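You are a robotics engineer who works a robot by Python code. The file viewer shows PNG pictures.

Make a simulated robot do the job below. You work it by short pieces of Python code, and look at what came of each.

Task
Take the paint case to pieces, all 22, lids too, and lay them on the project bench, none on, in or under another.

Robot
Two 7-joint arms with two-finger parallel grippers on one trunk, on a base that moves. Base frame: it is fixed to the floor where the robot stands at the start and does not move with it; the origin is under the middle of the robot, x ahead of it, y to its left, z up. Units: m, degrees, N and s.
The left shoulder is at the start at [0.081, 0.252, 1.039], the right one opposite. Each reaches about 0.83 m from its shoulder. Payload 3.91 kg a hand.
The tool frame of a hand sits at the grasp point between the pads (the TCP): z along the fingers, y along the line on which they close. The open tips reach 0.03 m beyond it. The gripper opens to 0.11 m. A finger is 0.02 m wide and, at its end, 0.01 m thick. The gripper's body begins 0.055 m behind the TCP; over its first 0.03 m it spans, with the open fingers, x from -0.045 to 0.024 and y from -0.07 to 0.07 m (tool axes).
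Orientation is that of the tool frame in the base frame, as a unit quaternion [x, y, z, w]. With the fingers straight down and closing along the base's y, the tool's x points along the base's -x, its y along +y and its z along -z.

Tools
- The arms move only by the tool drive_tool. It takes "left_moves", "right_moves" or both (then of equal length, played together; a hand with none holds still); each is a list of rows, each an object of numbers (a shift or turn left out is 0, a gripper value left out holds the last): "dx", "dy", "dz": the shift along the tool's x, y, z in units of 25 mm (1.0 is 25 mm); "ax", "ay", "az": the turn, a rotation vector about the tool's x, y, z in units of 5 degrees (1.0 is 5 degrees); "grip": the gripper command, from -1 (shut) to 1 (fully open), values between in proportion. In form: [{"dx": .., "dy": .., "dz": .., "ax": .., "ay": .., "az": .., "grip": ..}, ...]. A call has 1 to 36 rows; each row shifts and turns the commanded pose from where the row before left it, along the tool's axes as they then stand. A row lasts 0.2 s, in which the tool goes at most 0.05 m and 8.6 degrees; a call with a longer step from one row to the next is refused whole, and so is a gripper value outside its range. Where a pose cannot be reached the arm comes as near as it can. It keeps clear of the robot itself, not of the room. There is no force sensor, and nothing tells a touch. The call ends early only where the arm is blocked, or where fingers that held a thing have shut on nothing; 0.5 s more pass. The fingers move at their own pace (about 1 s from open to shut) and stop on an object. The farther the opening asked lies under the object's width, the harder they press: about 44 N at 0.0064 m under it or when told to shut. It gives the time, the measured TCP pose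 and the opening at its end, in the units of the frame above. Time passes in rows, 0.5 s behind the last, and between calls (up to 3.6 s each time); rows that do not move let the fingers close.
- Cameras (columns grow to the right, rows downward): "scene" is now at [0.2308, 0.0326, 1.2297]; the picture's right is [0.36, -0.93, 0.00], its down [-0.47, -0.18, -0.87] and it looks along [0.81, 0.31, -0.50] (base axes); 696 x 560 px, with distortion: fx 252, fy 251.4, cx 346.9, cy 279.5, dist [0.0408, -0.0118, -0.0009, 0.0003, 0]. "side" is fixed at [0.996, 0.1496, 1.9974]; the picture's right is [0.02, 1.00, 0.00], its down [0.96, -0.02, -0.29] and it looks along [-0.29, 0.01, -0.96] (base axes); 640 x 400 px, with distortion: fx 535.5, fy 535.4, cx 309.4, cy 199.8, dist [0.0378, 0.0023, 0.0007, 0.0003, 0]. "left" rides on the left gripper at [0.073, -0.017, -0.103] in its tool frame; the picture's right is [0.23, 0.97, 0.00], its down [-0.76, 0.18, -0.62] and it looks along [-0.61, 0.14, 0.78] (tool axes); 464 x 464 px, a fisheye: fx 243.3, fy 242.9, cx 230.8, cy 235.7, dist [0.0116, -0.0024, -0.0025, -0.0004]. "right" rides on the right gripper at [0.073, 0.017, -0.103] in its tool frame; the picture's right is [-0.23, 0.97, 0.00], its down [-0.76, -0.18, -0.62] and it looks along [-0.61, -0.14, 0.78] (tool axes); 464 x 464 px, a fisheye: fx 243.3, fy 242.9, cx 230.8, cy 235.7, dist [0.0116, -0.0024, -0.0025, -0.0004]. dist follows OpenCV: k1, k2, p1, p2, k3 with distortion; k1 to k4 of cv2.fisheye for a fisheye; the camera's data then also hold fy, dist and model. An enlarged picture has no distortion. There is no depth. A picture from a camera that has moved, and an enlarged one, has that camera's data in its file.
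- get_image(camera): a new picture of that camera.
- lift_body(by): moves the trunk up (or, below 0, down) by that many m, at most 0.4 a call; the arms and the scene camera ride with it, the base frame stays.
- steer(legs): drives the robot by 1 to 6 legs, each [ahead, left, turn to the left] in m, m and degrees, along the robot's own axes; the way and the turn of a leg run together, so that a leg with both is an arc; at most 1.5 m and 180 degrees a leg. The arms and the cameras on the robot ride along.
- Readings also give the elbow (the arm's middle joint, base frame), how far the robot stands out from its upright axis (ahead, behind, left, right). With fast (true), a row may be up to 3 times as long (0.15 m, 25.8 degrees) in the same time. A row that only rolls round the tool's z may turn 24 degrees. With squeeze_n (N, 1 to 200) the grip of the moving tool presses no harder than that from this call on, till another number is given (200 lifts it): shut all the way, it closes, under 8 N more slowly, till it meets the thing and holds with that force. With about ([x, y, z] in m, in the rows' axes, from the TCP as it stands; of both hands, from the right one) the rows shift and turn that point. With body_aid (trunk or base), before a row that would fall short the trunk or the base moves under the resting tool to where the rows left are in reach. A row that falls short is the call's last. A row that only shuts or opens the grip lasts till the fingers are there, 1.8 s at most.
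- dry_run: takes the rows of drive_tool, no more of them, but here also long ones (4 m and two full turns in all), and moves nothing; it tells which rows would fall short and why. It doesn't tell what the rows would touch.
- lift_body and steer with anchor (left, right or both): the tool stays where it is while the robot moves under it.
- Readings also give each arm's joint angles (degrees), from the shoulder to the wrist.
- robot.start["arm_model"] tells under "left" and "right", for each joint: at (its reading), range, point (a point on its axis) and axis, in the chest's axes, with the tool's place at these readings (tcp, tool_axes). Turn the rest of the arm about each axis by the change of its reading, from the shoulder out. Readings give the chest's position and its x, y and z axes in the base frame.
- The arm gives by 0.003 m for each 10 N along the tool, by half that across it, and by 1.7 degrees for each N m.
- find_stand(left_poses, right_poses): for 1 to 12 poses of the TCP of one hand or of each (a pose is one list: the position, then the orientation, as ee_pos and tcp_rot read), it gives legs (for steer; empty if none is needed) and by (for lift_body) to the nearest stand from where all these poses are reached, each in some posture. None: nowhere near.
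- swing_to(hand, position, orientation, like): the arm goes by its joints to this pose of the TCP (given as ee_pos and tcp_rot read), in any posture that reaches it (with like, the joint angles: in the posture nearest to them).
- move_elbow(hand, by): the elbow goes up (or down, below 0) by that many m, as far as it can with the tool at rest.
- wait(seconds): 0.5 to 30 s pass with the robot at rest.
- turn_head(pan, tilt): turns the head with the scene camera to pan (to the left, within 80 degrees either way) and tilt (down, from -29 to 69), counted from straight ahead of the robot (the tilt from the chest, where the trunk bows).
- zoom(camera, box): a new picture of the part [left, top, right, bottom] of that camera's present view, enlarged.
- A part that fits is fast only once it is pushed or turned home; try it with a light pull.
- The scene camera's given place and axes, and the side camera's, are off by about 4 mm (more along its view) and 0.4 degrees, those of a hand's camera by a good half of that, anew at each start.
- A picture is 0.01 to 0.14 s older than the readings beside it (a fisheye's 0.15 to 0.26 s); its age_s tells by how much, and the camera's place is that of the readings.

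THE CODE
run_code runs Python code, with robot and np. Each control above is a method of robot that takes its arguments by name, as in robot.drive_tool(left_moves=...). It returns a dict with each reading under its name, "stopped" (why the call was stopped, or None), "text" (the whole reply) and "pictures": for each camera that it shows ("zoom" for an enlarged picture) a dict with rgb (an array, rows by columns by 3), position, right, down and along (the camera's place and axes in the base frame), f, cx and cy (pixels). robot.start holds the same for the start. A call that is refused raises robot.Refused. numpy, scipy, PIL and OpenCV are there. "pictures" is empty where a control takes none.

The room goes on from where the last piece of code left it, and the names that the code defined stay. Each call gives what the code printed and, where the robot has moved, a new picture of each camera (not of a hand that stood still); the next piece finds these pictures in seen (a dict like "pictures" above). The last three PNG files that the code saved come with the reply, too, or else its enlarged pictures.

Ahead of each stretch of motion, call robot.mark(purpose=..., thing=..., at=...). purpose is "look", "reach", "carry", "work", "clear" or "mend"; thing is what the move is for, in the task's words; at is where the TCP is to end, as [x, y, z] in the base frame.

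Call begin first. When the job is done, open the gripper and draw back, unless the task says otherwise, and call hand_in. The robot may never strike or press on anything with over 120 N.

Request:
begin()

```text
The code runs in /workdir/runs/start0.
time: 0.0
left_ee_pos: [0.5266, 0.248, 1.0631]
left_tcp_rot: [0.0, 1.0, 0.0, 0.0]
left_finger_gap: 0.1102
left_joint angles: [138.7, 41.5, -74.4, 90.1, -77.5, 115.2, -126.9]
left_elbow: [0.3363, 0.4511, 1.1149]
right_ee_pos: [0.4891, -0.1447, 1.0659]
right_tcp_rot: [0.0, 1.0, 0.001, 0.001]
right_finger_gap: 0.1099
right_joint angles: [137.0, 30.1, -69.7, 95.5, -74.6, 115.2, -109.1]
right_elbow: [0.3703, -0.3933, 1.1169]
trunk travel left (down, up): [-0.3, 0.215]
robot x, y, heading: [0.0002, 0.0005, 0.2]
stands out: [0.579, 0.316, 0.526, 0.47]
chest position: [0.0647, -0.0004, 1.0491]
chest axes: [[0.8327, 0.0, -0.5538], [0.0, 1.0, 0.0], [0.5538, 0.0, 0.8327]]
head pan, tilt: [20.8, 30.0]
at 0 s; pictures: scene, right, left, side
```

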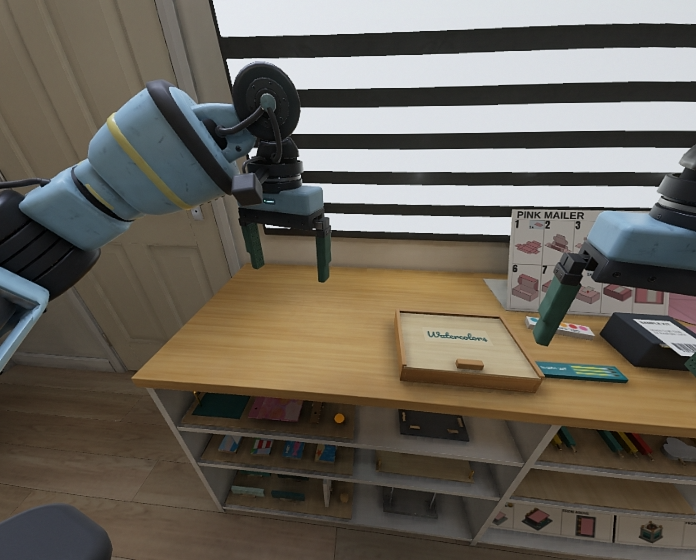

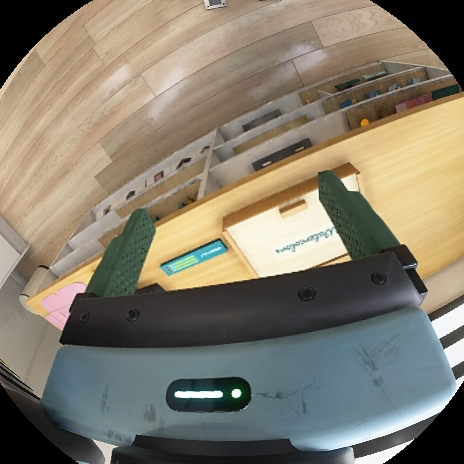

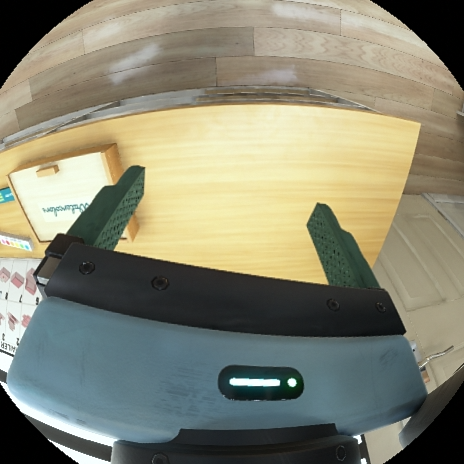

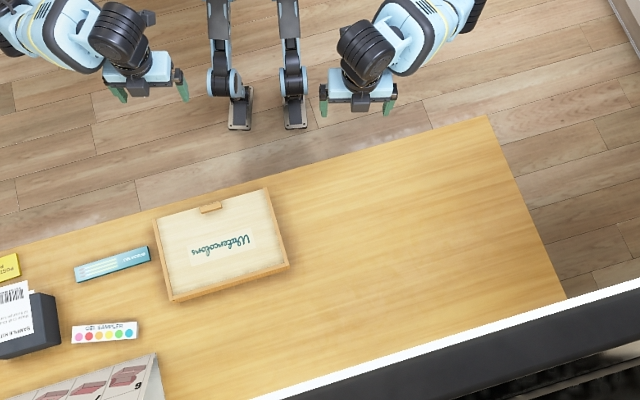

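```python
print(robot.start.keys())
print(robot.start['text'])
print(robot.start['arm_model'])
for k,v in robot.start['pictures'].items():
    print(k,{a:(b if a!='rgb' else b.shape) for a,b in v.items()})
z1=robot.zoom(camera='side',box=[140,170,310,320])
z2=robot.zoom(camera='scene',box=[380,290,560,410])
print(z1['text'],z2['text'])
print({a:(b if a!='rgb' else b.shape) for a,b in z1['pictures']['zoom'].items()})
```

```text
dict_keys(['stopped', 'text', 'time', 'left_ee_pos', 'left_tcp_rot', 'left_finger_gap', 'left_joint angles', 'left_elbow', 'right_ee_pos', 'right_tcp_rot', 'right_finger_gap', 'right_joint angles', 'right_elbow', 'trunk travel left (down, up)', 'robot x, y, heading', 'stands out', 'chest position', 'chest axes', 'head pan, tilt', 'pictures', 'arm_model'])
time: 0.0
left_ee_pos: [0.5266, 0.248, 1.0631]
left_tcp_rot: [0.0, 1.0, 0.0, 0.0]
left_finger_gap: 0.1102
left_joint angles: [138.7, 41.5, -74.4, 90.1, -77.5, 115.2, -126.9]
left_elbow: [0.3363, 0.4511, 1.1149]
right_ee_pos: [0.4891, -0.1447, 1.0659]
right_tcp_rot: [0.0, 1.0, 0.001, 0.001]
right_finger_gap: 0.1099
right_joint angles: [137.0, 30.1, -69.7, 95.5, -74.6, 115.2, -109.1]
right_elbow: [0.3703, -0.3933, 1.1169]
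trunk travel left (down, up): [-0.3, 0.215]
robot x, y, heading: [0.0002, 0.0005, 0.2]
stands out: [0.579, 0.316, 0.526, 0.47]
chest position: [0.0647, -0.0004, 1.0491]
chest axes: [[0.8327, 0.0, -0.5538], [0.0, 1.0, 0.0], [0.5538, 0.0, 0.8327]]
head pan, tilt: [20.8, 30.0]
{'left': {'at': [138.72, 41.46, -74.4, 90.1, -77.49, 115.16, -126.94], 'range': [[-66.0, 170.0], [-23.0, 147.0], [-147.0, 147.0], [2.0, 144.0], [-164.0, 164.0], [-115.0, 115.0], [-172.0, 172.0]], 'point': [[0.02, 0.182, 0.0], [0.02, 0.252, 0.0], [0.0694, 0.3181, 0.0562], [0.1911, 0.4507, 0.2071], [0.2274, 0.3994, 0.2885], [0.2729, 0.2484, 0.4255], [0.3033, 0.2484, 0.3797]], 'axis': [[0.0, -1.0, 0.0], [-0.7515, 0.0, 0.6598], [-0.4945, -0.6621, -0.5632], [0.8413, -0.2015, -0.5017], [-0.2178, 0.723, -0.6556], [0.6653, 0.6015, 0.4423], [-0.5537, 0.0002, 0.8327]], 'slides': [False, False, False, False, False, False, False], 'tcp': [0.3781, 0.2484, 0.2673], 'tool_axes': [[-0.8327, -0.0006, -0.5537], [-0.0004, 1.0, -0.0005], [0.5537, -0.0002, -0.8327]]}, 'right': {'at': [137.01, 30.13, -69.71, 95.46, -74.57, 115.16, -109.13], 'range': [[-66.0, 170.0], [-23.0, 147.0], [-147.0, 147.0], [2.0, 144.0], [-164.0, 164.0], [-115.0, 115.0], [-172.0, 172.0]], 'point': [[0.02, -0.182, 0.0], [0.02, -0.252, 0.0], [0.0789, -0.3021, 0.0632], [0.2183, -0.3947, 0.228], [0.2372, -0.3233, 0.2994], [0.2395, -0.1447, 0.4076], [0.27, -0.1447, 0.3619]], 'axis': [[0.0, -1.0, 0.0], [0.7314, 0.0, -0.6819], [0.5897, -0.502, 0.6326], [-0.8048, -0.2999, 0.5123], [0.011, 0.8553, 0.518], [-0.7862, 0.3275, -0.524], [0.5545, -0.0002, -0.8322]], 'slides': [False, False, False, False, False, False, False], 'tcp': [0.3448, -0.1447, 0.2495], 'tool_axes': [[-0.8322, -0.0001, -0.5545], [0.0, 1.0, -0.0003], [0.5545, -0.0002, -0.8322]]}}
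scene {'position': array([0.2308, 0.0326, 1.2297]), 'right': array([ 0.3555, -0.9347,  0.    ]), 'down': array([-0.4675, -0.1778, -0.8659]), 'along': array([ 0.8094,  0.3078, -0.5002]), 'f': 252.0, 'cx': 346.9, 'cy': 279.5, 'fy': 251.4, 'dist': array([ 0.0408, -0.0118, -0.0009,  0.0003,  0.    ]), 'model': 'radial', 'age_s': 0.036, 'rgb': (560, 696, 3)}
right {'position': array([ 0.416 , -0.1286,  1.1689]), 'right': array([ 0.2273,  0.9739, -0.0011]), 'down': array([ 0.7612, -0.177 ,  0.6239]), 'along': array([ 0.6074, -0.1427, -0.7816]), 'f': 243.3, 'cx': 230.8, 'cy': 235.7, 'fy': 242.9, 'dist': array([ 0.0116, -0.0024, -0.0025, -0.0004]), 'model': 'fisheye', 'age_s': 0.186, 'rgb': (464, 464, 3)}
left {'position': array([0.4534, 0.2306, 1.1652]), 'right': array([-2.274e-01,  9.738e-01,  1.000e-04]), 'down': array([0.7611, 0.1777, 0.6237]), 'along': array([ 0.6074,  0.1419, -0.7816]), 'f': 243.3, 'cx': 230.8, 'cy': 235.7, 'fy': 242.9, 'dist': array([ 0.0116, -0.0024, -0.0025, -0.0004]), 'model': 'fisheye', 'age_s': 0.187, 'rgb': (464, 464, 3)}
side {'position': array([0.996 , 0.1496, 1.9974]), 'right': array([0.0249, 0.9997, 0.    ]), 'down': array([ 0.9555, -0.0238, -0.2939]), 'along': array([-0.2938,  0.0073, -0.9558]), 'f': 535.5, 'cx': 309.4, 'cy': 199.8, 'fy': 535.4, 'dist': array([0.0378, 0.0023, 0.0007, 0.0003, 0.    ]), 'model': 'radial', 'age_s': 0.105, 'rgb': (400, 640, 3)}
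2.65 times; it has an f, cx and cy of its own 3.97 times; it has an f, cx and cy of its own
{'position': array([0.996 , 0.1496, 1.9974]), 'right': array([0.0249, 0.9997, 0.    ]), 'down': array([ 0.9555, -0.0238, -0.2939]), 'along': array([-0.2938,  0.0073, -0.9558]), 'f': 1419.0, 'cx': 542.8, 'cy': 78.9, 'age_s': 0.105, 'rgb': (397, 640, 3)}
at 0 s; pictures: 002_zoom.png, 003_zoom.png
```

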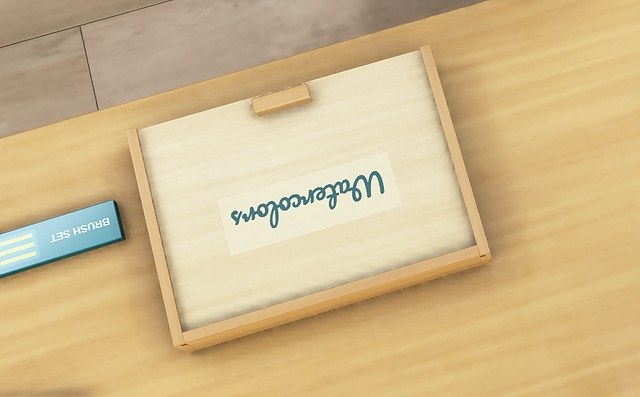

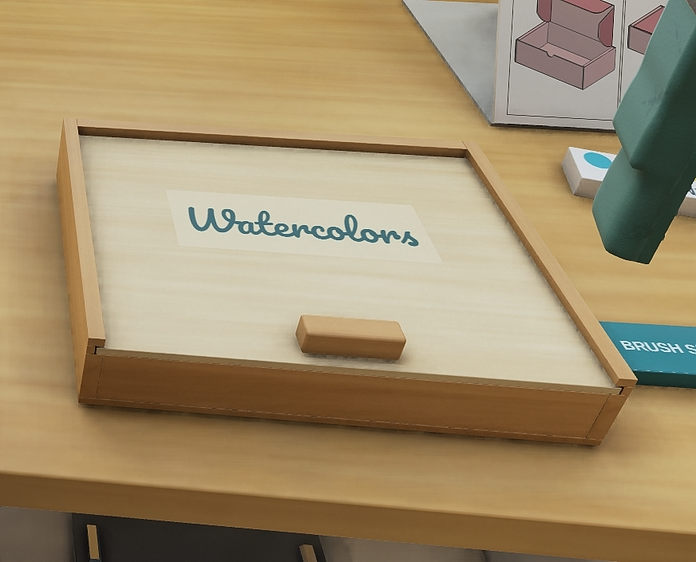

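```python
import cv2
from scipy.spatial.transform import Rotation as R
from PIL import Image, ImageDraw
np.set_printoptions(precision=4,suppress=True)
def ray(c,u,v):
    fy=c.get('fy',c['f'])
    K=np.array([[c['f'],0,c['cx']],[0,fy,c['cy']],[0,0,1.]])
    p=np.array([[[u,v]]],float)
    if 'dist' in c and c.get('model')=='fisheye':
        x,y=cv2.fisheye.undistortPoints(p,K,np.array(c['dist'],float))[0,0]
    elif 'dist' in c:
        x,y=cv2.undistortPoints(p,K,np.array(c['dist'],float))[0,0]
    else:
        x,y=(u-c['cx'])/c['f'],(v-c['cy'])/fy
    d=x*np.array(c['right'])+y*np.array(c['down'])+np.array(c['along'])
    return np.array(c['position'],float),d/np.linalg.norm(d)
def onz(c,u,v,z):
    o,d=ray(c,u,v); return o+d*(z-o[2])/d[2]
def proj(c,P):
    P=np.atleast_2d(np.array(P,float))-np.array(c['position'])
    Q=np.stack([P@np.array(c['right']),P@np.array(c['down']),P@np.array(c['along'])],1)
    fy=c.get('fy',c['f'])
    K=np.array([[c['f'],0,c['cx']],[0,fy,c['cy']],[0,0,1.]])
    if 'dist' in c and c.get('model')=='fisheye':
        return cv2.fisheye.projectPoints(Q[:,None,:],np.zeros(3),np.zeros(3),K,np.array(c['dist'],float))[0][:,0]
    return cv2.projectPoints(Q,np.zeros(3),np.zeros(3),K,np.array(c.get('dist',np.zeros(5)),float))[0][:,0]
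def tri(*obs):
    A=np.zeros((3,3));b=np.zeros(3);rs=[]
    for c,u,v in obs:
        o,d=ray(c,u,v);M=np.eye(3)-np.outer(d,d);A+=M;b+=M@o;rs.append((M,o))
    p=np.linalg.solve(A,b)
    return p,[round(float(np.linalg.norm(M@(p-o))),4) for M,o in rs]
a=z1['pictures']['zoom'];b=z2['pictures']['zoom']
for n,p,q in [('front left top',(429,45),(87,339)),('front right top',(127,130),(637,380)),('back left top',(491,254),(63,119)),('back right top',(174,346),(473,141)),('back left bottom',(492,262),(57,166)),('knob fl',(307,83),(305,333)),('knob fr',(251,98),(407,339)),('knob bl',(311,98),(299,314)),('knob br',(255,113),(398,320))]:
    print(n,*tri((a,*p),(b,*q)))
S=robot.start['pictures']
print('bench corner',tri((S['side'],486,115),(S['scene'],131,378)))
print('bench corner',tri((S['side'],486,115),(S['scene'],131,378),(S['left'],421,123)))
```

```text
front left top [0.6028 0.058  0.8259] [0.0024, 0.0024]
front right top [ 0.6725 -0.1987  0.8264] [0.0011, 0.0011]
back left top [0.7873 0.1082 0.8236] [0.0035, 0.0035]
back right top [ 0.8563 -0.1493  0.8255] [0.001, 0.001]
back left bottom [0.787  0.108  0.7833] [0.0031, 0.0031]
knob fl [ 0.6372 -0.045   0.835 ] [0.0015, 0.0015]
knob fr [ 0.6497 -0.0922  0.8364] [0.0015, 0.0015]
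knob bl [ 0.6504 -0.0419  0.834 ] [0.002, 0.002]
knob br [ 0.6628 -0.0889  0.8352] [0.0018, 0.0018]
bench corner (array([0.4123, 0.6024, 0.7711]), [0.0054, 0.0054])
bench corner (array([0.4107, 0.6012, 0.7685]), [0.0068, 0.0053, 0.005])
at 0 s; pictures: none, as the robot has not moved
```

```python
z3=robot.zoom(camera='scene',box=[390,345,460,395])
z4=robot.zoom(camera='right',box=[210,150,380,290])
z5=robot.zoom(camera='left',box=[0,120,150,260])
```

```text
at 0 s; pictures: 004_zoom.png, 005_zoom.png, 006_zoom.png
```

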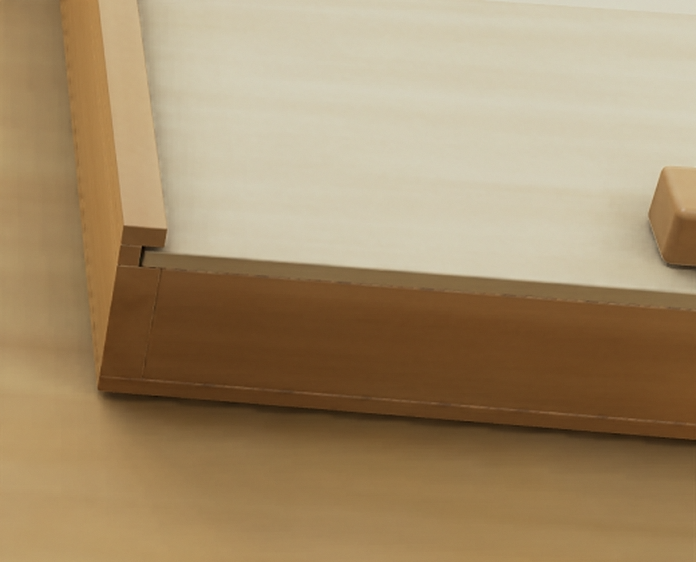

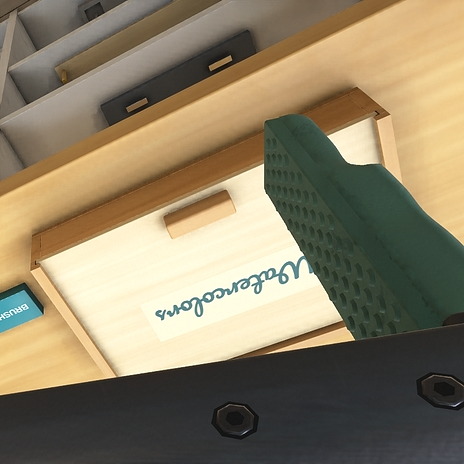

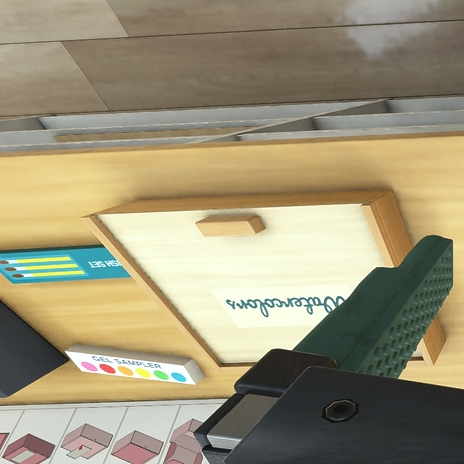

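```python
from scipy.optimize import least_squares
c_=z3['pictures']['zoom'];d_=z4['pictures']['zoom'];e_=z5['pictures']['zoom']
def corr(c,x):
    c2=dict(c); Rm=np.stack([c['right'],c['down'],c['along']],1)
    c2['position']=np.array(c['position'])+Rm@x[:3]
    R2=Rm@R.from_rotvec(x[3:6]).as_matrix()
    c2['right'],c2['down'],c2['along']=R2[:,0],R2[:,1],R2[:,2]
    return c2
OBS={
'FLt':[('side',a,429,45),('scene',b,87,339),('scene',c_,122,226),('right',d_,391,115),('left',e_,371,203)],
'FRt':[('side',a,127,130),('scene',b,637,380),('right',d_,30,270),('left',e_,81,218)],
'FLb':[('scene',c_,98,389),('right',d_,356,87),('left',e_,393,190)],
'FRb':[('scene',b,600,445),('right',d_,32,235),('left',e_,137,199)],
'BLt':[('side',a,491,254),('scene',b,63,119),('left',e_,434,365)],
'BLb':[('side',a,492,262),('scene',b,57,166),('left',e_,446,338)],
'BRt':[('side',a,174,346),('scene',b,473,141)],
'kfl':[('side',a,307,83),('scene',b,305,333),('right',d_,231,199),('left',e_,248,220)],
'kfr':[('side',a,251,98),('scene',b,407,339),('right',d_,166,226),('left',e_,195,222)],
'kbl':[('side',a,311,98),('scene',b,299,314),('right',d_,236,212),('left',e_,256,233)],
'kbr':[('side',a,255,113),('scene',b,398,320),('right',d_,172,239),('left',e_,204,236)],
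'corner':[('side',S['side'],486,115),('scene',S['scene'],131,378),('left',S['left'],421,123)],
}
CN=['side','scene','left','right']
def bundle(OBS,verbose=True):
    names=list(OBS)
    P0=np.array([tri(*[(c,u,v) for _,c,u,v in OBS[n]])[0] for n in names])
    def res(x):
        r=[]
        cal={k:x[6*i:6*i+6] for i,k in enumerate(CN)}
        for k in CN:
            s=1 if k in('side','scene') else .55
            r+=list(cal[k][:3]/(np.array([.003,.003,.005])*s))+list(cal[k][3:]/(np.radians(.3)*s))
        P=x[24:].reshape(-1,3)
        for n,p in zip(names,P):
            for k,c,u,v in OBS[n]:
                r+=list((proj(corr(c,cal[k]),p)[0]-[u,v])/1.0)
        return np.array(r)
    s=least_squares(res,np.r_[np.zeros(24),P0.ravel()],x_scale=.001,loss='soft_l1')
    cal={k:s.x[6*i:6*i+6] for i,k in enumerate(CN)}
    P=dict(zip(names,s.x[24:].reshape(-1,3)))
    if verbose:
        for k in CN: print(k,cal[k][:3],np.degrees(cal[k][3:]))
        for n in names: print(n,P[n])
        print('rms',np.sqrt(np.mean(s.fun[24:]**2)),np.abs(s.fun[24:]).max())
    return cal,P
CAL,P=bundle(OBS)
```

```text
side [-0.0006  0.0014 -0.0001] [-0.273  -0.1695 -0.1288]
scene [-0.0007  0.0021 -0.0031] [-0.2911 -0.1302 -0.0318]
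left [-0.0008  0.0016 -0.0003] [-0.1146 -0.0595  0.0277]
right [ 0.0006 -0.0012 -0.0007] [ 0.0531  0.0165 -0.0682]
FLt [0.6065 0.0556 0.8143]
FRt [ 0.6779 -0.2055  0.815 ]
FLb [0.6077 0.0553 0.7623]
FRb [ 0.6804 -0.2068  0.7612]
BLt [0.7922 0.1065 0.813 ]
BLb [0.7919 0.1066 0.771 ]
BRt [ 0.8631 -0.154   0.8147]
kfl [ 0.642  -0.0493  0.8233]
kfr [ 0.6546 -0.0969  0.8243]
kbl [ 0.6546 -0.0461  0.8227]
kbr [ 0.6674 -0.0937  0.8239]
corner [0.4101 0.6037 0.7608]
rms 0.8444422612262332 5.713802495457571
at 0 s; pictures: none, as the robot has not moved
```

```python
OBS.pop('BLb')
CAL,P=bundle(OBS)
ZB=0.761
def C(k,c): return corr(c,CAL[k])
def ortho(c,z,x0,x1,y0,y1,res=0.002,yaw=0,org=(0,0),grid=0.1):
    # image up = +u, image left = +v
    us=np.arange(x1,x0,-res);vs=np.arange(y1,y0,-res)
    U,V=np.meshgrid(us,vs,indexing='ij')
    cs,sn=np.cos(np.radians(yaw)),np.sin(np.radians(yaw))
    Pw=np.stack([org[0]+U*cs-V*sn,org[1]+U*sn+V*cs,np.full_like(U,z)],-1).reshape(-1,3)
    uv=proj(c,Pw).reshape(len(us),len(vs),2).astype(np.float32)
    im=cv2.remap(np.ascontiguousarray(c['rgb']),uv[...,0],uv[...,1],cv2.INTER_CUBIC)
    if grid:
        for g in np.arange(np.ceil(x0/grid)*grid,x1,grid):
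            r=int(round((x1-g)/res)); cv2.line(im,(0,r),(12,r),(255,0,0),1); cv2.putText(im,'%.2f'%g,(14,r+4),0,0.38,(255,0,0),1)
            for h in np.arange(np.ceil(y0/grid)*grid,y1,grid):
                q=int(round((y1-h)/res)); cv2.drawMarker(im,(q,r),(255,0,0),cv2.MARKER_CROSS,5,1)
        for h in np.arange(np.ceil(y0/grid)*grid,y1,grid):
            q=int(round((y1-h)/res)); cv2.putText(im,'%.2f'%h,(q-15,12),0,0.38,(255,0,0),1)
    return im
def save(im,n): Image.fromarray(im).save(n)
save(ortho(C('side',S['side']),ZB,0.3,1.4,-0.8,0.9),'o1.png')
save(ortho(C('scene',S['scene']),ZB,0.3,1.4,-0.8,0.9),'o2.png')
sd=C('side',S['side']);sc=C('scene',S['scene'])
for p in [(486,115),(0,254),(566,298),(300,168)]: print(onz(sd,*p,ZB))
for p in [(131,378),(695,428),(245,265),(483,279)]: print(onz(sc,*p,ZB))
```

```text
side [-0.0006  0.0013  0.0001] [-0.2745 -0.1748 -0.1267]
scene [-0.0007  0.0031 -0.0034] [-0.1577 -0.1066 -0.0162]
left [-0.0008  0.0018 -0.0003] [-0.0663 -0.0566  0.0074]
right [ 0.0006 -0.0011 -0.0008] [ 0.0505  0.0199 -0.0504]
FLt [0.6066 0.0556 0.8146]
FRt [ 0.6779 -0.2055  0.8151]
FLb [0.6077 0.0553 0.7628]
FRb [ 0.6804 -0.2067  0.7615]
BLt [0.7923 0.1064 0.8136]
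BRt [ 0.8631 -0.154   0.8153]
kfl [ 0.642  -0.0493  0.8235]
kfr [ 0.6547 -0.0969  0.8245]
kbl [ 0.6546 -0.0461  0.8229]
kbr [ 0.6675 -0.0937  0.8241]
corner [0.4103 0.6031 0.7615]
rms 0.5730243568658403 1.8558114834210073
[0.4106 0.6035 0.761 ]
[ 0.7382 -0.5646  0.761 ]
[0.8684 0.7289 0.761 ]
[0.5416 0.133  0.761 ]
[0.4111 0.6052 0.761 ]
[ 0.7016 -0.4559  0.761 ]
[0.9398 0.7492 0.761 ]
[ 1.1582 -0.1451  0.761 ]
at 0 s; pictures: o1.png, o2.png
```

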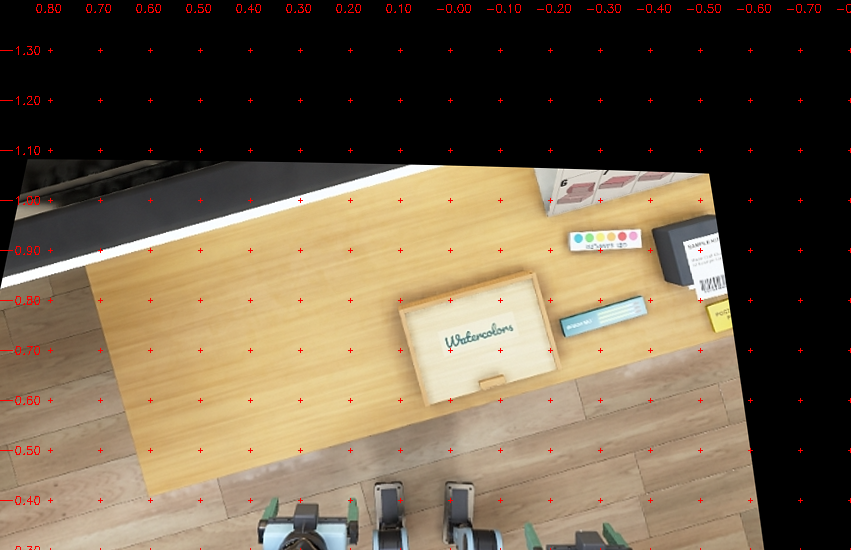

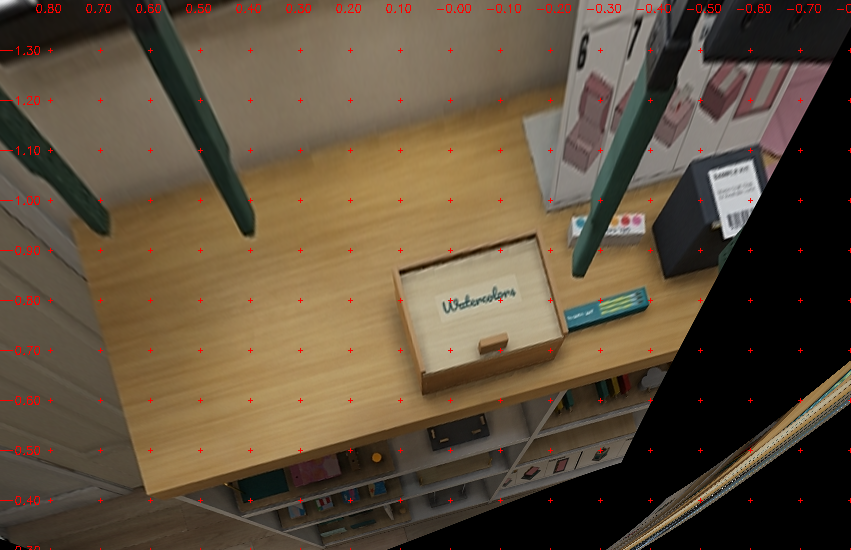

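```python
YAW=15.3
RB=R.from_euler('z',YAW,degrees=True).as_matrix()
def W(u,v,z): return RB@np.array([u,v,z],float)
def B(p): return RB.T@np.array(p,float)
for n in P: print(n,B(P[n]))
AM=robot.start['arm_model']
def fk(h,q,allp=False):
    m=AM[h];Rr=np.eye(3);t=np.zeros(3);pts=[]
    for i in range(7):
        p=np.array(m['point'][i]);ax=np.array(m['axis'][i]);ax=ax/np.linalg.norm(ax)
        pts.append(Rr@p+t)
        Ri=R.from_rotvec(ax*np.radians(q[i]-m['at'][i])).as_matrix()
        t=Rr@(p-Ri@p)+t;Rr=Rr@Ri
    out=(Rr@np.array(m['tcp'])+t,Rr@np.array(m['tool_axes']).T)
    return out+(pts,) if allp else out
st=robot.start
Rc=np.array(st['chest axes']).T;pc=np.array(st['chest position'])
for h in('left','right'):
    p,Rr,pts=fk(h,AM[h]['at'],True);print(Rc@p+pc,(Rc@Rr).round(3));print(np.array([Rc@x+pc for x in pts]))
def down(yaw,tilt=0,roll=0):
    # yaw in the bench frame; 0: closing along v, camera on the robot's side
    return R.from_euler('z',YAW+yaw,degrees=True)*R.from_quat([0,1,0,0])*R.from_euler('y',tilt,degrees=True)*R.from_euler('x',roll,degrees=True)
print('toe',onz(sd,240,130,0),onz(sd,296,128,0),'knee',onz(sd,222,97,0.45),onz(sd,222,97,0.35),onz(sd,222,97,0.55))
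z6=robot.zoom(camera='side',box=[170,0,370,150])
z7=robot.zoom(camera='scene',box=[200,130,696,400])
```

```text
FLt [ 0.5997 -0.1064  0.8146]
FRt [ 0.5997 -0.3771  0.8151]
FLb [ 0.6008 -0.107   0.7628]
FRb [ 0.6017 -0.3789  0.7615]
BLt [ 0.7923 -0.1064  0.8136]
BRt [ 0.7918 -0.3763  0.8153]
kfl [ 0.6063 -0.217   0.8235]
kfr [ 0.6059 -0.2662  0.8245]
kbl [ 0.6192 -0.2172  0.8229]
kbr [ 0.6191 -0.2665  0.8241]
corner [0.5549 0.4735 0.7615]
[0.5276 0.248  1.0623] [[-1.    -0.001 -0.   ]
 [-0.001  1.    -0.   ]
 [ 0.    -0.    -1.   ]]
[[0.0814 0.1816 1.038 ]
 [0.0814 0.2516 1.038 ]
 [0.1536 0.3177 1.0575]
 [0.3385 0.4503 1.1157]
 [0.4138 0.399  1.1634]
 [0.5276 0.248  1.2523]
 [0.5275 0.248  1.1973]]
[ 0.49   -0.1451  1.0659] [[-1.    -0.     0.001]
 [-0.     1.    -0.   ]
 [-0.001 -0.    -1.   ]]
[[ 0.0814 -0.1824  1.038 ]
 [ 0.0814 -0.2524  1.038 ]
 [ 0.1654 -0.3025  1.058 ]
 [ 0.3727 -0.3951  1.1181]
 [ 0.428  -0.3237  1.167 ]
 [ 0.4899 -0.1451  1.2559]
 [ 0.4899 -0.1451  1.2009]]
toe [ 0.0918 -0.1172  0.    ] [0.088  0.1099 0.    ] knee [ 0.1799 -0.1164  0.45  ] [ 0.127  -0.1335  0.35  ] [ 0.2327 -0.0992  0.55  ]
at 0 s; pictures: 007_zoom.png, 008_zoom.png
```

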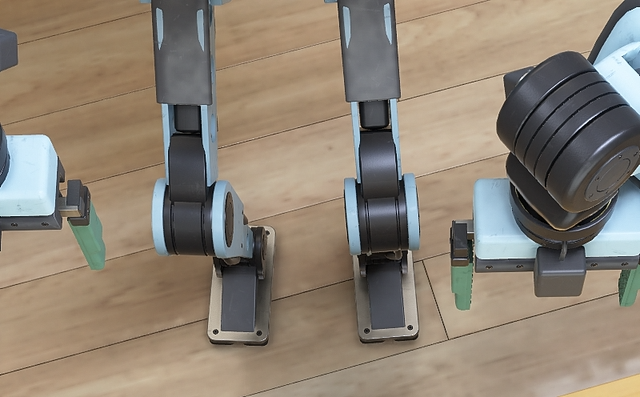

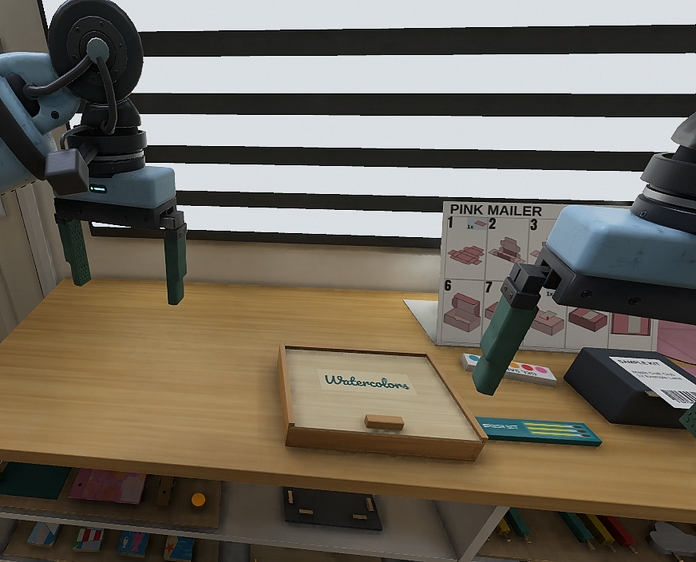

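```python
def chest_at(u0,v0):
    return W(u0,v0,0)+RB@np.array(st['chest position']), RB@np.array(st['chest axes']).T
def ik(h,p,Rt,ch,q0=None,w=0.002):
    pc,Rc=ch
    pl=Rc.T@(np.array(p)-pc);Rl=Rc.T@Rt.as_matrix()
    rg=np.array(AM[h]['range'])
    q0=np.clip(np.array(AM[h]['at'] if q0 is None else q0,float),rg[:,0]+.5,rg[:,1]-.5)
    def f(q):
        a,b=fk(h,q)
        return np.r_[(a-pl)*10,R.from_matrix(Rl.T@b).as_rotvec(),w*np.radians(q-q0)]
    s=least_squares(f,q0,bounds=(rg[:,0],rg[:,1]),x_scale=10,max_nfev=40)
    return s.x,np.linalg.norm(s.fun[:3])/10,np.degrees(np.linalg.norm(s.fun[3:6]))
import time;t=time.time()
for u0,v0 in[(0.15,-0.15),(0.22,-0.15)]:
  ch=chest_at(u0,v0)
  for h in('left','right'):
    for yaw in(-90,0,90):
        for pp in[(0.613,-0.242,0.84),(0.41,-0.242,0.84),(0.83,-0.22,0.80)]:
            q0=np.array(AM[h]['at']);q0[6]=np.clip(q0[6]+(yaw if h=='left' else -yaw),-170,170)
            q,e,er=ik(h,W(*pp),down(yaw),ch,q0)
            print(u0,h,yaw,pp,q.round(0),round(e,4),round(er,1))
print(time.time()-t)
```

```text
0.15 left -90 (0.613, -0.242, 0.84) [ 129.   -1.  -97.   90.  -90.   82. -172.] 0.0041 8.9
0.15 left -90 (0.41, -0.242, 0.84) [ 120.   -7.  -89.  117.  -93.   93. -146.] 0.0 0.0
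0.15 left -90 (0.83, -0.22, 0.8) [ 138.  -10. -132.   64.  -90.   42. -172.] 0.0161 36.1
0.15 left 0 (0.613, -0.242, 0.84) [125.  -2. -92.  85. -89.  88. -94.] 0.0 0.0
0.15 left 0 (0.41, -0.242, 0.84) [123.  -7. -91. 117. -91.  90. -56.] 0.0 0.0
0.15 left 0 (0.83, -0.22, 0.8) [ 119.  -23.  -97.   11.  -86.   76. -146.] 0.0086 9.1
0.15 left 90 (0.613, -0.242, 0.84) [123.  -2. -91.  85. -90.  89.  -4.] 0.0 0.0
0.15 left 90 (0.41, -0.242, 0.84) [122.  -7. -91. 117. -92.  90.  34.] 0.0 0.0
0.15 left 90 (0.83, -0.22, 0.8) [119. -23. -97.  11. -86.  76. -56.] 0.0086 9.1
0.15 right -90 (0.613, -0.242, 0.84) [116.  29. -82. 111. -95.  96.  -9.] 0.0 0.0
0.15 right -90 (0.41, -0.242, 0.84) [116.  24. -86. 144. -90.  97.  30.] 0.0034 3.8
0.15 right -90 (0.83, -0.22, 0.8) [118.   0. -88.  36. -95.  87. -55.] 0.0 0.0
0.15 right 0 (0.613, -0.242, 0.84) [116.  29. -82. 111. -95.  96. -99.] 0.0 0.0
0.15 right 0 (0.41, -0.242, 0.84) [115.  24. -85. 144. -90.  97. -61.] 0.0034 3.7
0.15 right 0 (0.83, -0.22, 0.8) [ 118.    0.  -88.   36.  -95.   87. -145.] 0.0 0.0
0.15 right 90 (0.613, -0.242, 0.84) [ 142.   26. -113.  117.  -90.   71. -172.] 0.0055 12.4
0.15 right 90 (0.41, -0.242, 0.84) [ 115.   24.  -85.  144.  -90.   98. -150.] 0.0034 3.7
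0.15 right 90 (0.83, -0.22, 0.8) [ 148.    1. -147.   82.  -92.   30. -172.] 0.0129 34.1
0.22 left -90 (0.613, -0.242, 0.84) [ 122.   -1.  -90.   98.  -91.   90. -171.] 0.0 0.0
0.22 left -90 (0.41, -0.242, 0.84) [ 118.  -15.  -90.  123.  -93.   94. -133.] 0.0 0.0
0.22 left -90 (0.83, -0.22, 0.8) [ 138.   -5. -122.   75.  -90.   54. -172.] 0.0115 27.2
0.22 left 0 (0.613, -0.242, 0.84) [123.  -1. -91.  98. -90.  89. -81.] 0.0 0.0
0.22 left 0 (0.41, -0.242, 0.84) [117. -15. -89. 123. -94.  96. -43.] 0.0 0.0
0.22 left 0 (0.83, -0.22, 0.8) [ 118.  -12.  -90.   41.  -95.   87. -127.] 0.0 0.0
0.22 left 90 (0.613, -0.242, 0.84) [125.  -1. -92.  98. -89.  87.   9.] 0.0 0.0
0.22 left 90 (0.41, -0.242, 0.84) [117. -15. -89. 123. -94.  96.  47.] 0.0 0.0
0.22 left 90 (0.83, -0.22, 0.8) [118. -12. -90.  41. -95.  87. -37.] 0.0 0.0
0.22 right -90 (0.613, -0.242, 0.84) [115.  31. -82. 125. -95.  97.   3.] 0.0 0.0
0.22 right -90 (0.41, -0.242, 0.84) [101.   9. -80. 144. -83. 115.  47.] 0.0138 14.7
0.22 right -90 (0.83, -0.22, 0.8) [116.  14. -87.  69. -97.  89. -35.] 0.0 0.0
0.22 right 0 (0.613, -0.242, 0.84) [115.  31. -82. 125. -95.  97. -87.] 0.0 0.0
0.22 right 0 (0.41, -0.242, 0.84) [101.   9. -80. 144. -83. 115. -43.] 0.0137 14.7
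0.22 right 0 (0.83, -0.22, 0.8) [ 116.   14.  -87.   69.  -97.   89. -125.] 0.0 0.0
0.22 right 90 (0.613, -0.242, 0.84) [ 131.   30.  -99.  126.  -90.   83. -172.] 0.0017 3.4
0.22 right 90 (0.41, -0.242, 0.84) [ 101.    9.  -80.  144.  -83.  115. -133.] 0.0137 14.7
0.22 right 90 (0.83, -0.22, 0.8) [ 151.    5. -141.   94.  -90.   38. -172.] 0.0099 26.6
1.2746467590332031
at 0 s; pictures: none, as the robot has not moved
```

```python
LAST=robot.start
def meas(h): return np.array(LAST[h+'_ee_pos']),R.from_quat(LAST[h+'_tcp_rot'])
def torows(p0,R0,poses):
    rows=[]
    for p,Rr,g in poses:
        d=R0.inv().apply(p-p0)/0.025; w=np.degrees((R0.inv()*Rr).as_rotvec())/5
        r=dict(dx=d[0],dy=d[1],dz=d[2],ax=w[0],ay=w[1],az=w[2]); r={k:round(float(x),5) for k,x in r.items()}
        if g is not None: r['grip']=float(np.clip(g/0.055-1,-1,1))
        rows.append(r);p0,R0=p,Rr
    return rows
Rz=R.from_euler('z',-YAW,degrees=True)
for u0,v0 in[(0.14,-0.15),(0.17,-0.15),(0.2,-0.15),(0.23,-0.15)]:
    ps=[(np.array([u-u0,v-v0,z]),Rz*down(y),None) for u,v,z,y in[(0.613,-0.242,0.92,90),(0.613,-0.242,0.84,90),(0.5,-0.242,0.84,90),(0.45,-0.242,0.84,90),(0.41,-0.242,0.84,90),(0.41,-0.242,0.89,90),(0.85,0.2,0.85,90),(0.85,0.2,0.797,90)]]
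    r=robot.dry_run(left_moves=torows(*meas('left'),ps))
    print(u0,v0,r['text'])
```

```text
0.14 -0.15 left hand would fall short: row 1, 2, 3, 4, 5, 6, 7 (row 1: the arm would meet the other arm; short by 0.064 m and 15.0 degrees; another posture of the arm reaches the last pose; with body_aid the robot looks for a place from which the rows are in reach)
0.17 -0.15 left hand would fall short: row 1, 2, 3, 6 (row 1: the arm would meet the other arm; short by 0.057 m and 13.0 degrees; another posture of the arm reaches the last pose; with body_aid the robot looks for a place from which the rows are in reach)
0.2 -0.15 left hand would fall short: row 5, 6, 7 (row 5: the arm would meet the robot's body; short by 0.025 m and 0.0 degrees; another posture of the arm reaches the last pose; with body_aid the robot looks for a place from which the rows are in reach)
0.23 -0.15 left hand would fall short: row 4, 5, 6, 7 (row 4: the arm would meet the robot's body; short by 0.02 m and 0.0 degrees; another posture of the arm reaches the last pose; with body_aid the robot looks for a place from which the rows are in reach)
at 0 s; pictures: scene, side
```

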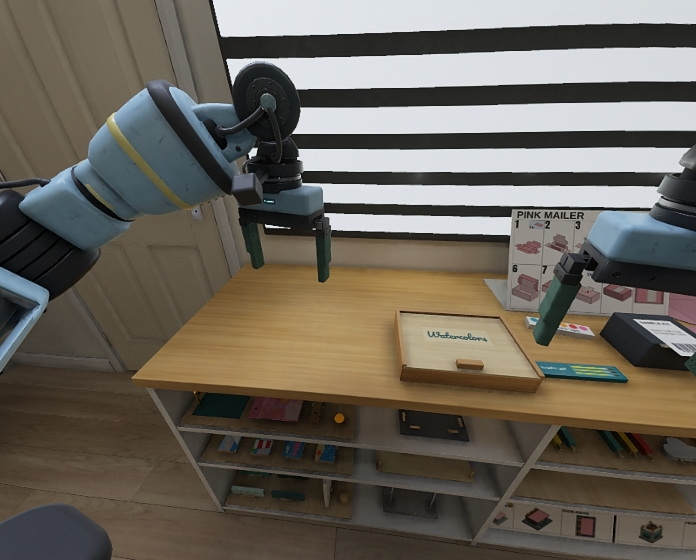

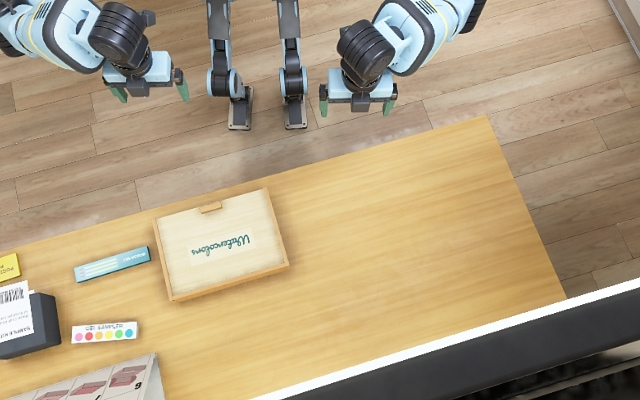

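```python
def onu(c,x,y,u):
    o,d=ray(c,x,y);o=B(o);d=B(d);return o+d*(u-o[0])/d[0]
cc=C('scene',c_)
for n,p,u in[('top',(122,226),.6),('lidtop',(146,251),.6),('lidbot',(144,266),.6),('floor top',(100,376),.6),('bot',(98,389),.6),('knob bottom',(668,265),.606),('knob top',(680,210),.606)]: print(n,onu(cc,*p,u))
def upd(r):
    global LAST
    if 'left_ee_pos' in r: LAST=r
    if r.get('stopped'): print('STOPPED',r['stopped'])
    return r
def goto_stand(u0,v0,**k):
    x,y,hd=LAST['robot x, y, heading']
    d=R.from_euler('z',-hd,degrees=True).apply(W(u0,v0,0)-[x,y,0])
    return upd(robot.steer(legs=[[float(d[0]),float(d[1]),float(YAW-hd)]],**k))
robot.mark(purpose='reach',thing='sliding lid of the paint case',at=W(0.613,-0.242,0.84).tolist())
r=goto_stand(0.11,-0.11)
r=upd(robot.turn_head(pan=0,tilt=48))
print(r['text'])
x,y,hd=LAST['robot x, y, heading'];print(B([x,y,0]))
```

```text
top [ 0.6    -0.1066  0.8144]
lidtop [ 0.6    -0.1122  0.8076]
lidbot [ 0.6    -0.1123  0.8031]
floor top [ 0.6    -0.1069  0.768 ]
bot [ 0.6    -0.1069  0.7638]
knob bottom [ 0.606  -0.2185  0.8085]
knob top [ 0.606  -0.2175  0.8246]
time: 3.0
left_ee_pos: [0.5869, 0.3192, 1.0618]
left_tcp_rot: [-0.132, 0.991, 0.0, 0.001]
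left_finger_gap: 0.1102
left_joint angles: [138.7, 41.5, -74.4, 90.1, -77.5, 115.2, -126.9]
left_elbow: [0.3492, 0.4638, 1.1172]
right_ee_pos: [0.653, -0.0699, 1.0663]
right_tcp_rot: [-0.133, 0.991, -0.001, 0.001]
right_finger_gap: 0.1099
right_joint angles: [137.0, 30.1, -69.7, 95.5, -74.6, 115.2, -109.1]
right_elbow: [0.6043, -0.3441, 1.1192]
trunk travel left (down, up): [-0.3, 0.215]
robot x, y, heading: [0.1426, -0.0615, 15.2]
stands out: [0.579, 0.316, 0.526, 0.47]
chest position: [0.2052, -0.0415, 1.0491]
chest axes: [[0.8037, 0.2176, -0.5538], [-0.2614, 0.9652, 0.0], [0.5345, 0.1447, 0.8327]]
head pan, tilt: [0.1, 47.9]
[ 0.1213 -0.0969  0.    ]
at 3 s; pictures: scene, right, left, side
```

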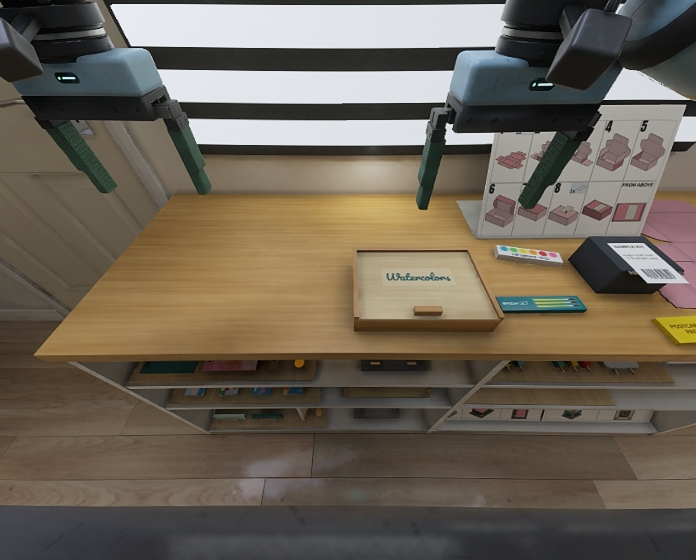

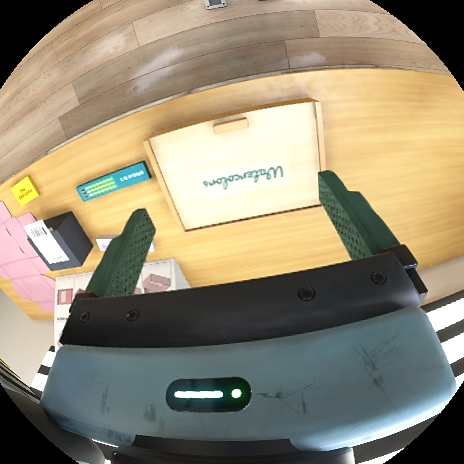

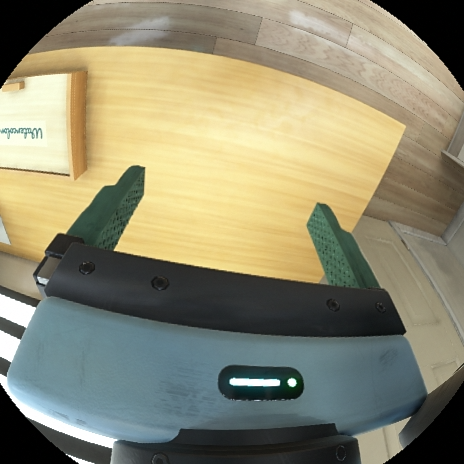

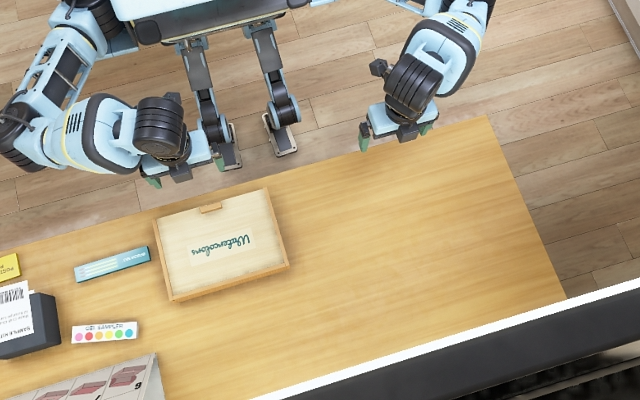

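```python
def Z(cam,box): return robot.zoom(camera=cam,box=[float(x) for x in box])['pictures']['zoom']
S2=dict(seen)
f1=Z('scene',[345,225,510,355]);f2=Z('right',[135,75,335,255]);f3=Z('left',[0,60,130,190])
for k,c in(('scene',f1),('right',f2),('left',f3)):
    print(k,{n:proj(C(k,c),P[n])[0].round(1).tolist() for n in P})
print(proj(C('scene',S2['scene']),P['corner']),proj(C('left',S2['left']),P['corner']))
```

```text
scene {'FLt': [38.1, 396.2], 'FRt': [672.9, 395.1], 'FLb': [37.1, 456.7], 'FRb': [622.2, 455.9], 'BLt': [31.4, 100.4], 'BRt': [526.5, 98.1], 'kfl': [298.4, 371.4], 'kfr': [415.3, 370.6], 'kbl': [293.4, 347.3], 'kbr': [408.1, 346.0], 'corner': [-1291.6, 551.7]}
right {'FLt': [414.1, 108.6], 'FRt': [41.1, 207.1], 'FLb': [390.3, 102.4], 'FRb': [60.2, 191.8], 'BLt': [407.3, 348.5], 'BRt': [131.7, 401.3], 'kfl': [253.0, 164.5], 'kfr': [184.5, 182.0], 'kbl': [256.0, 184.1], 'kbr': [189.2, 201.1], 'corner': [1562.2, -316.7]}
left {'FLt': [285.7, 281.0], 'FRt': [-46.2, 187.7], 'FLb': [316.6, 287.4], 'FRb': [44.4, 211.7], 'BLt': [329.8, 448.0], 'BRt': [119.6, 406.9], 'kfl': [157.3, 253.9], 'kfr': [94.8, 236.2], 'kbl': [166.3, 272.0], 'kbr': [106.2, 255.8], 'corner': [741.3, 367.7]}
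[[ 33.2777 355.1894]] [[406.556  125.2588]]
at 3 s; pictures: 017_zoom.png, 018_zoom.png, 019_zoom.png
```

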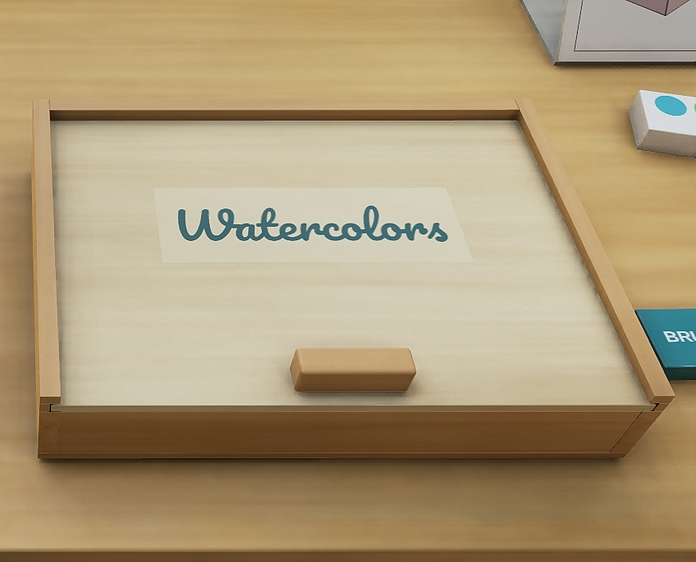

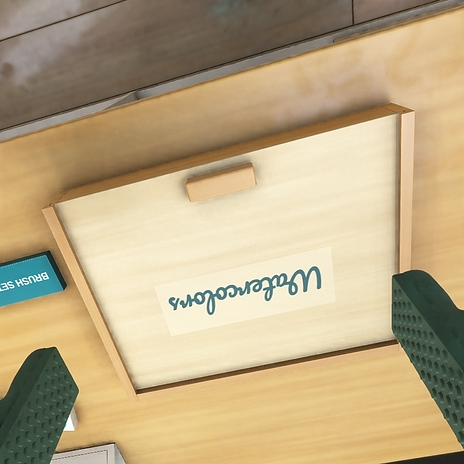

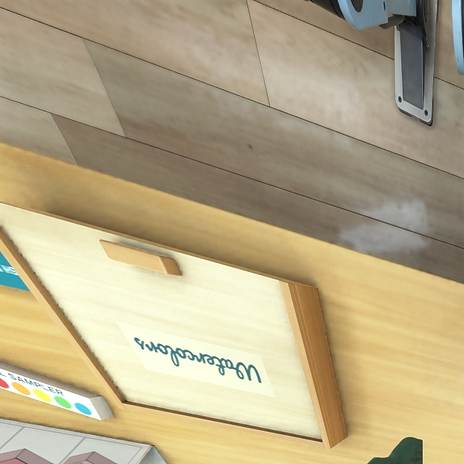

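```python
for n,p in dict(FLt=(40,397),FRt=(675,397),FLb=(38,458),FRb=(624,458),BLt=(33,99),BRt=(527,99),kfl=(300,373),kfr=(417,373),kbl=(295,348),kbr=(410,348)).items(): OBS[n].append(('scene',f1,*p))
for n,p in dict(FLt=(415,110),FRt=(41,209),FLb=(391,103),FRb=(61,193),kfl=(254,166),kfr=(185,183),kbl=(257,185),kbr=(190,202)).items(): OBS[n].append(('right',f2,*p))
for n,p in dict(FLt=(287,281),FLb=(317,288),BLt=(331,448),BRt=(122,406),kfl=(160,256),kfr=(98,239),kbl=(168,274),kbr=(108,257)).items(): OBS[n].append(('left',f3,*p))
OBS['corner']+=[('scene',S2['scene'],34,355),('left',S2['left'],407,125)]
CAL,P=bundle(OBS,False)
for n in P: print(n,B(P[n]))
for k in CN: print(k,CAL[k][:3],np.degrees(CAL[k][3:]))
from scipy.spatial.transform import Slerp
CMD={h:meas(h) for h in('left','right')}
def path(p0,R0,wps,vmax=0.04,wmax=8.2,blend=0.03,acc=0.014,vend=0.006):
    """wps: list of (pos, Rot, gap or None). Rounded corners, eased ends. gap is ordered from the start of its segment."""
    pts=[np.array(p0)]+[np.array(w[0]) for w in wps];Rs=[R0]+[w[1] for w in wps]
    L=[max(np.linalg.norm(pts[i+1]-pts[i]),np.degrees((Rs[i].inv()*Rs[i+1]).magnitude())/wmax*vmax,1e-5) for i in range(len(wps))]
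    s=np.r_[0,np.cumsum(L)];sl=Slerp(s,R.concatenate(Rs))
    def lin(t): return np.array([np.interp(t,s,[p[k] for p in pts]) for k in range(3)])
    def pos(t):
        for i in range(1,len(s)-1):
            b=min(blend,L[i-1]/2,L[i]/2)
            if abs(t-s[i])<b:
                x=(t-s[i]+b)/(2*b);return (1-x)**2*lin(s[i]-b)+2*x*(1-x)*pts[i]+x*x*lin(s[i]+b)
        return lin(t)
    g=np.linspace(0,s[-1],400)
    vv=np.minimum(vmax,np.sqrt(vend**2+2*acc*np.minimum(g,s[-1]-g)))
    T=np.r_[0,np.cumsum(np.diff(g)/((vv[1:]+vv[:-1])/2))];n=max(1,int(np.ceil(T[-1])))
    out=[]
    for t in np.interp(np.arange(1,n+1)*T[-1]/n,T,g):
        t=min(t,s[-1]);i=min(max(np.searchsorted(s,t-1e-9)-1,0),len(wps)-1)
        out.append((pos(t),sl(t),wps[i][2]))
    return out
def state(h):
    p,Rr=meas(h);e=np.degrees((down(0).inv()*Rr).as_euler('ZYX'))
    return '%s uvz %s yaw %.1f lean %.1f %.1f gap %.4f err(mm) %s q %s'%(h,B(p).round(4),-e[0],e[1],e[2],LAST[h+'_finger_gap'],(B(p-CMD[h][0])*1000).round(1),np.round(LAST[h+'_joint angles']))
def play(h,poses,check=True,**k):
    for i in range(0,len(poses),36):
        ch=poses[i:i+36];rows=torows(*CMD[h],ch)
        if check:
            d=robot.dry_run(**{h+'_moves':rows})
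            if 'fall short' in d['text'] and 'no row' not in d['text'].lower(): raise RuntimeError(d['text'])
        r=upd(robot.drive_tool(**{h+'_moves':rows},**k))
        CMD[h]=(ch[-1][0],ch[-1][1])
        extra=[l for l in r['text'].split('\n') if not any(l.startswith(x) for x in('time','left_','right_','trunk','robot x','stands','chest','head'))]
        if extra: print('NOTE',extra)
        if r['stopped'] or np.linalg.norm(meas(h)[0]-CMD[h][0])>0.008:
            print(state(h));CMD[h]=meas(h);raise RuntimeError('stopped or off')
    print(state(h));return r
def move(h,wps,vmax=0.04,blend=0.03,acc=0.014,**k):
    """wps: (u,v,z,yaw or Rot[,gap]) in the bench frame"""
    w=[(W(*x[:3]),x[3] if isinstance(x[3],R) else down(x[3]),x[4] if len(x)>4 else None) for x in wps]
    return play(h,path(*CMD[h],w,vmax=vmax,blend=blend,acc=acc),**k)
def grip(h,gap,**k):
    r=upd(robot.drive_tool(**{h+'_moves':[{'grip':float(np.clip(gap/0.055-1,-1,1))}]},**k));print(state(h));return r
def mark(p,t,u,v,z): robot.mark(purpose=p,thing=t,at=[round(float(x),4) for x in W(u,v,z)])
KN=B(np.mean([P[k] for k in('kfl','kfr','kbl','kbr')],0));print(KN)
ps=path(*CMD['right'],[(W(KN[0],KN[1],0.88),down(-90),0.04)])
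print(len(ps),robot.dry_run(right_moves=torows(*CMD['right'],ps+[(W(KN[0],KN[1],0.841),down(-90),None),(W(KN[0]-.21,KN[1],0.841),down(-90),None),(W(KN[0]-.21,KN[1],0.89),down(-90),None)]))['text'])
```

```text
FLt [ 0.599  -0.106   0.8132]
FRt [ 0.5991 -0.3781  0.8139]
FLb [ 0.5997 -0.1066  0.7613]
FRb [ 0.6008 -0.3799  0.7599]
BLt [ 0.7923 -0.1059  0.8121]
BRt [ 0.7918 -0.3767  0.8133]
kfl [ 0.6059 -0.2171  0.8218]
kfr [ 0.6054 -0.2667  0.8226]
kbl [ 0.6188 -0.2173  0.8216]
kbr [ 0.6184 -0.2669  0.8228]
corner [0.5535 0.4755 0.7602]
side [-0.0005  0.0014 -0.002 ] [-0.2597 -0.1684 -0.1676]
scene [-0.0023  0.0012 -0.0044] [-0.4634 -0.0685 -0.0847]
left [ 0.0007  0.0016 -0.0012] [ 0.0194 -0.0882 -0.0062]
right [-0.0001 -0.0021 -0.002 ] [ 0.0614 -0.0255 -0.0418]
[ 0.6121 -0.242   0.8222]
14 right hand would fall short: row 16, 17 (row 16: joint 4 at its end (1 is at the shoulder); short by 0.034 m and 0.0 degrees; the last pose is in reach with the trunk moved by 0.15 m; with body_aid the robot looks for a place from which the rows are in reach)
at 3 s; pictures: scene, side
```

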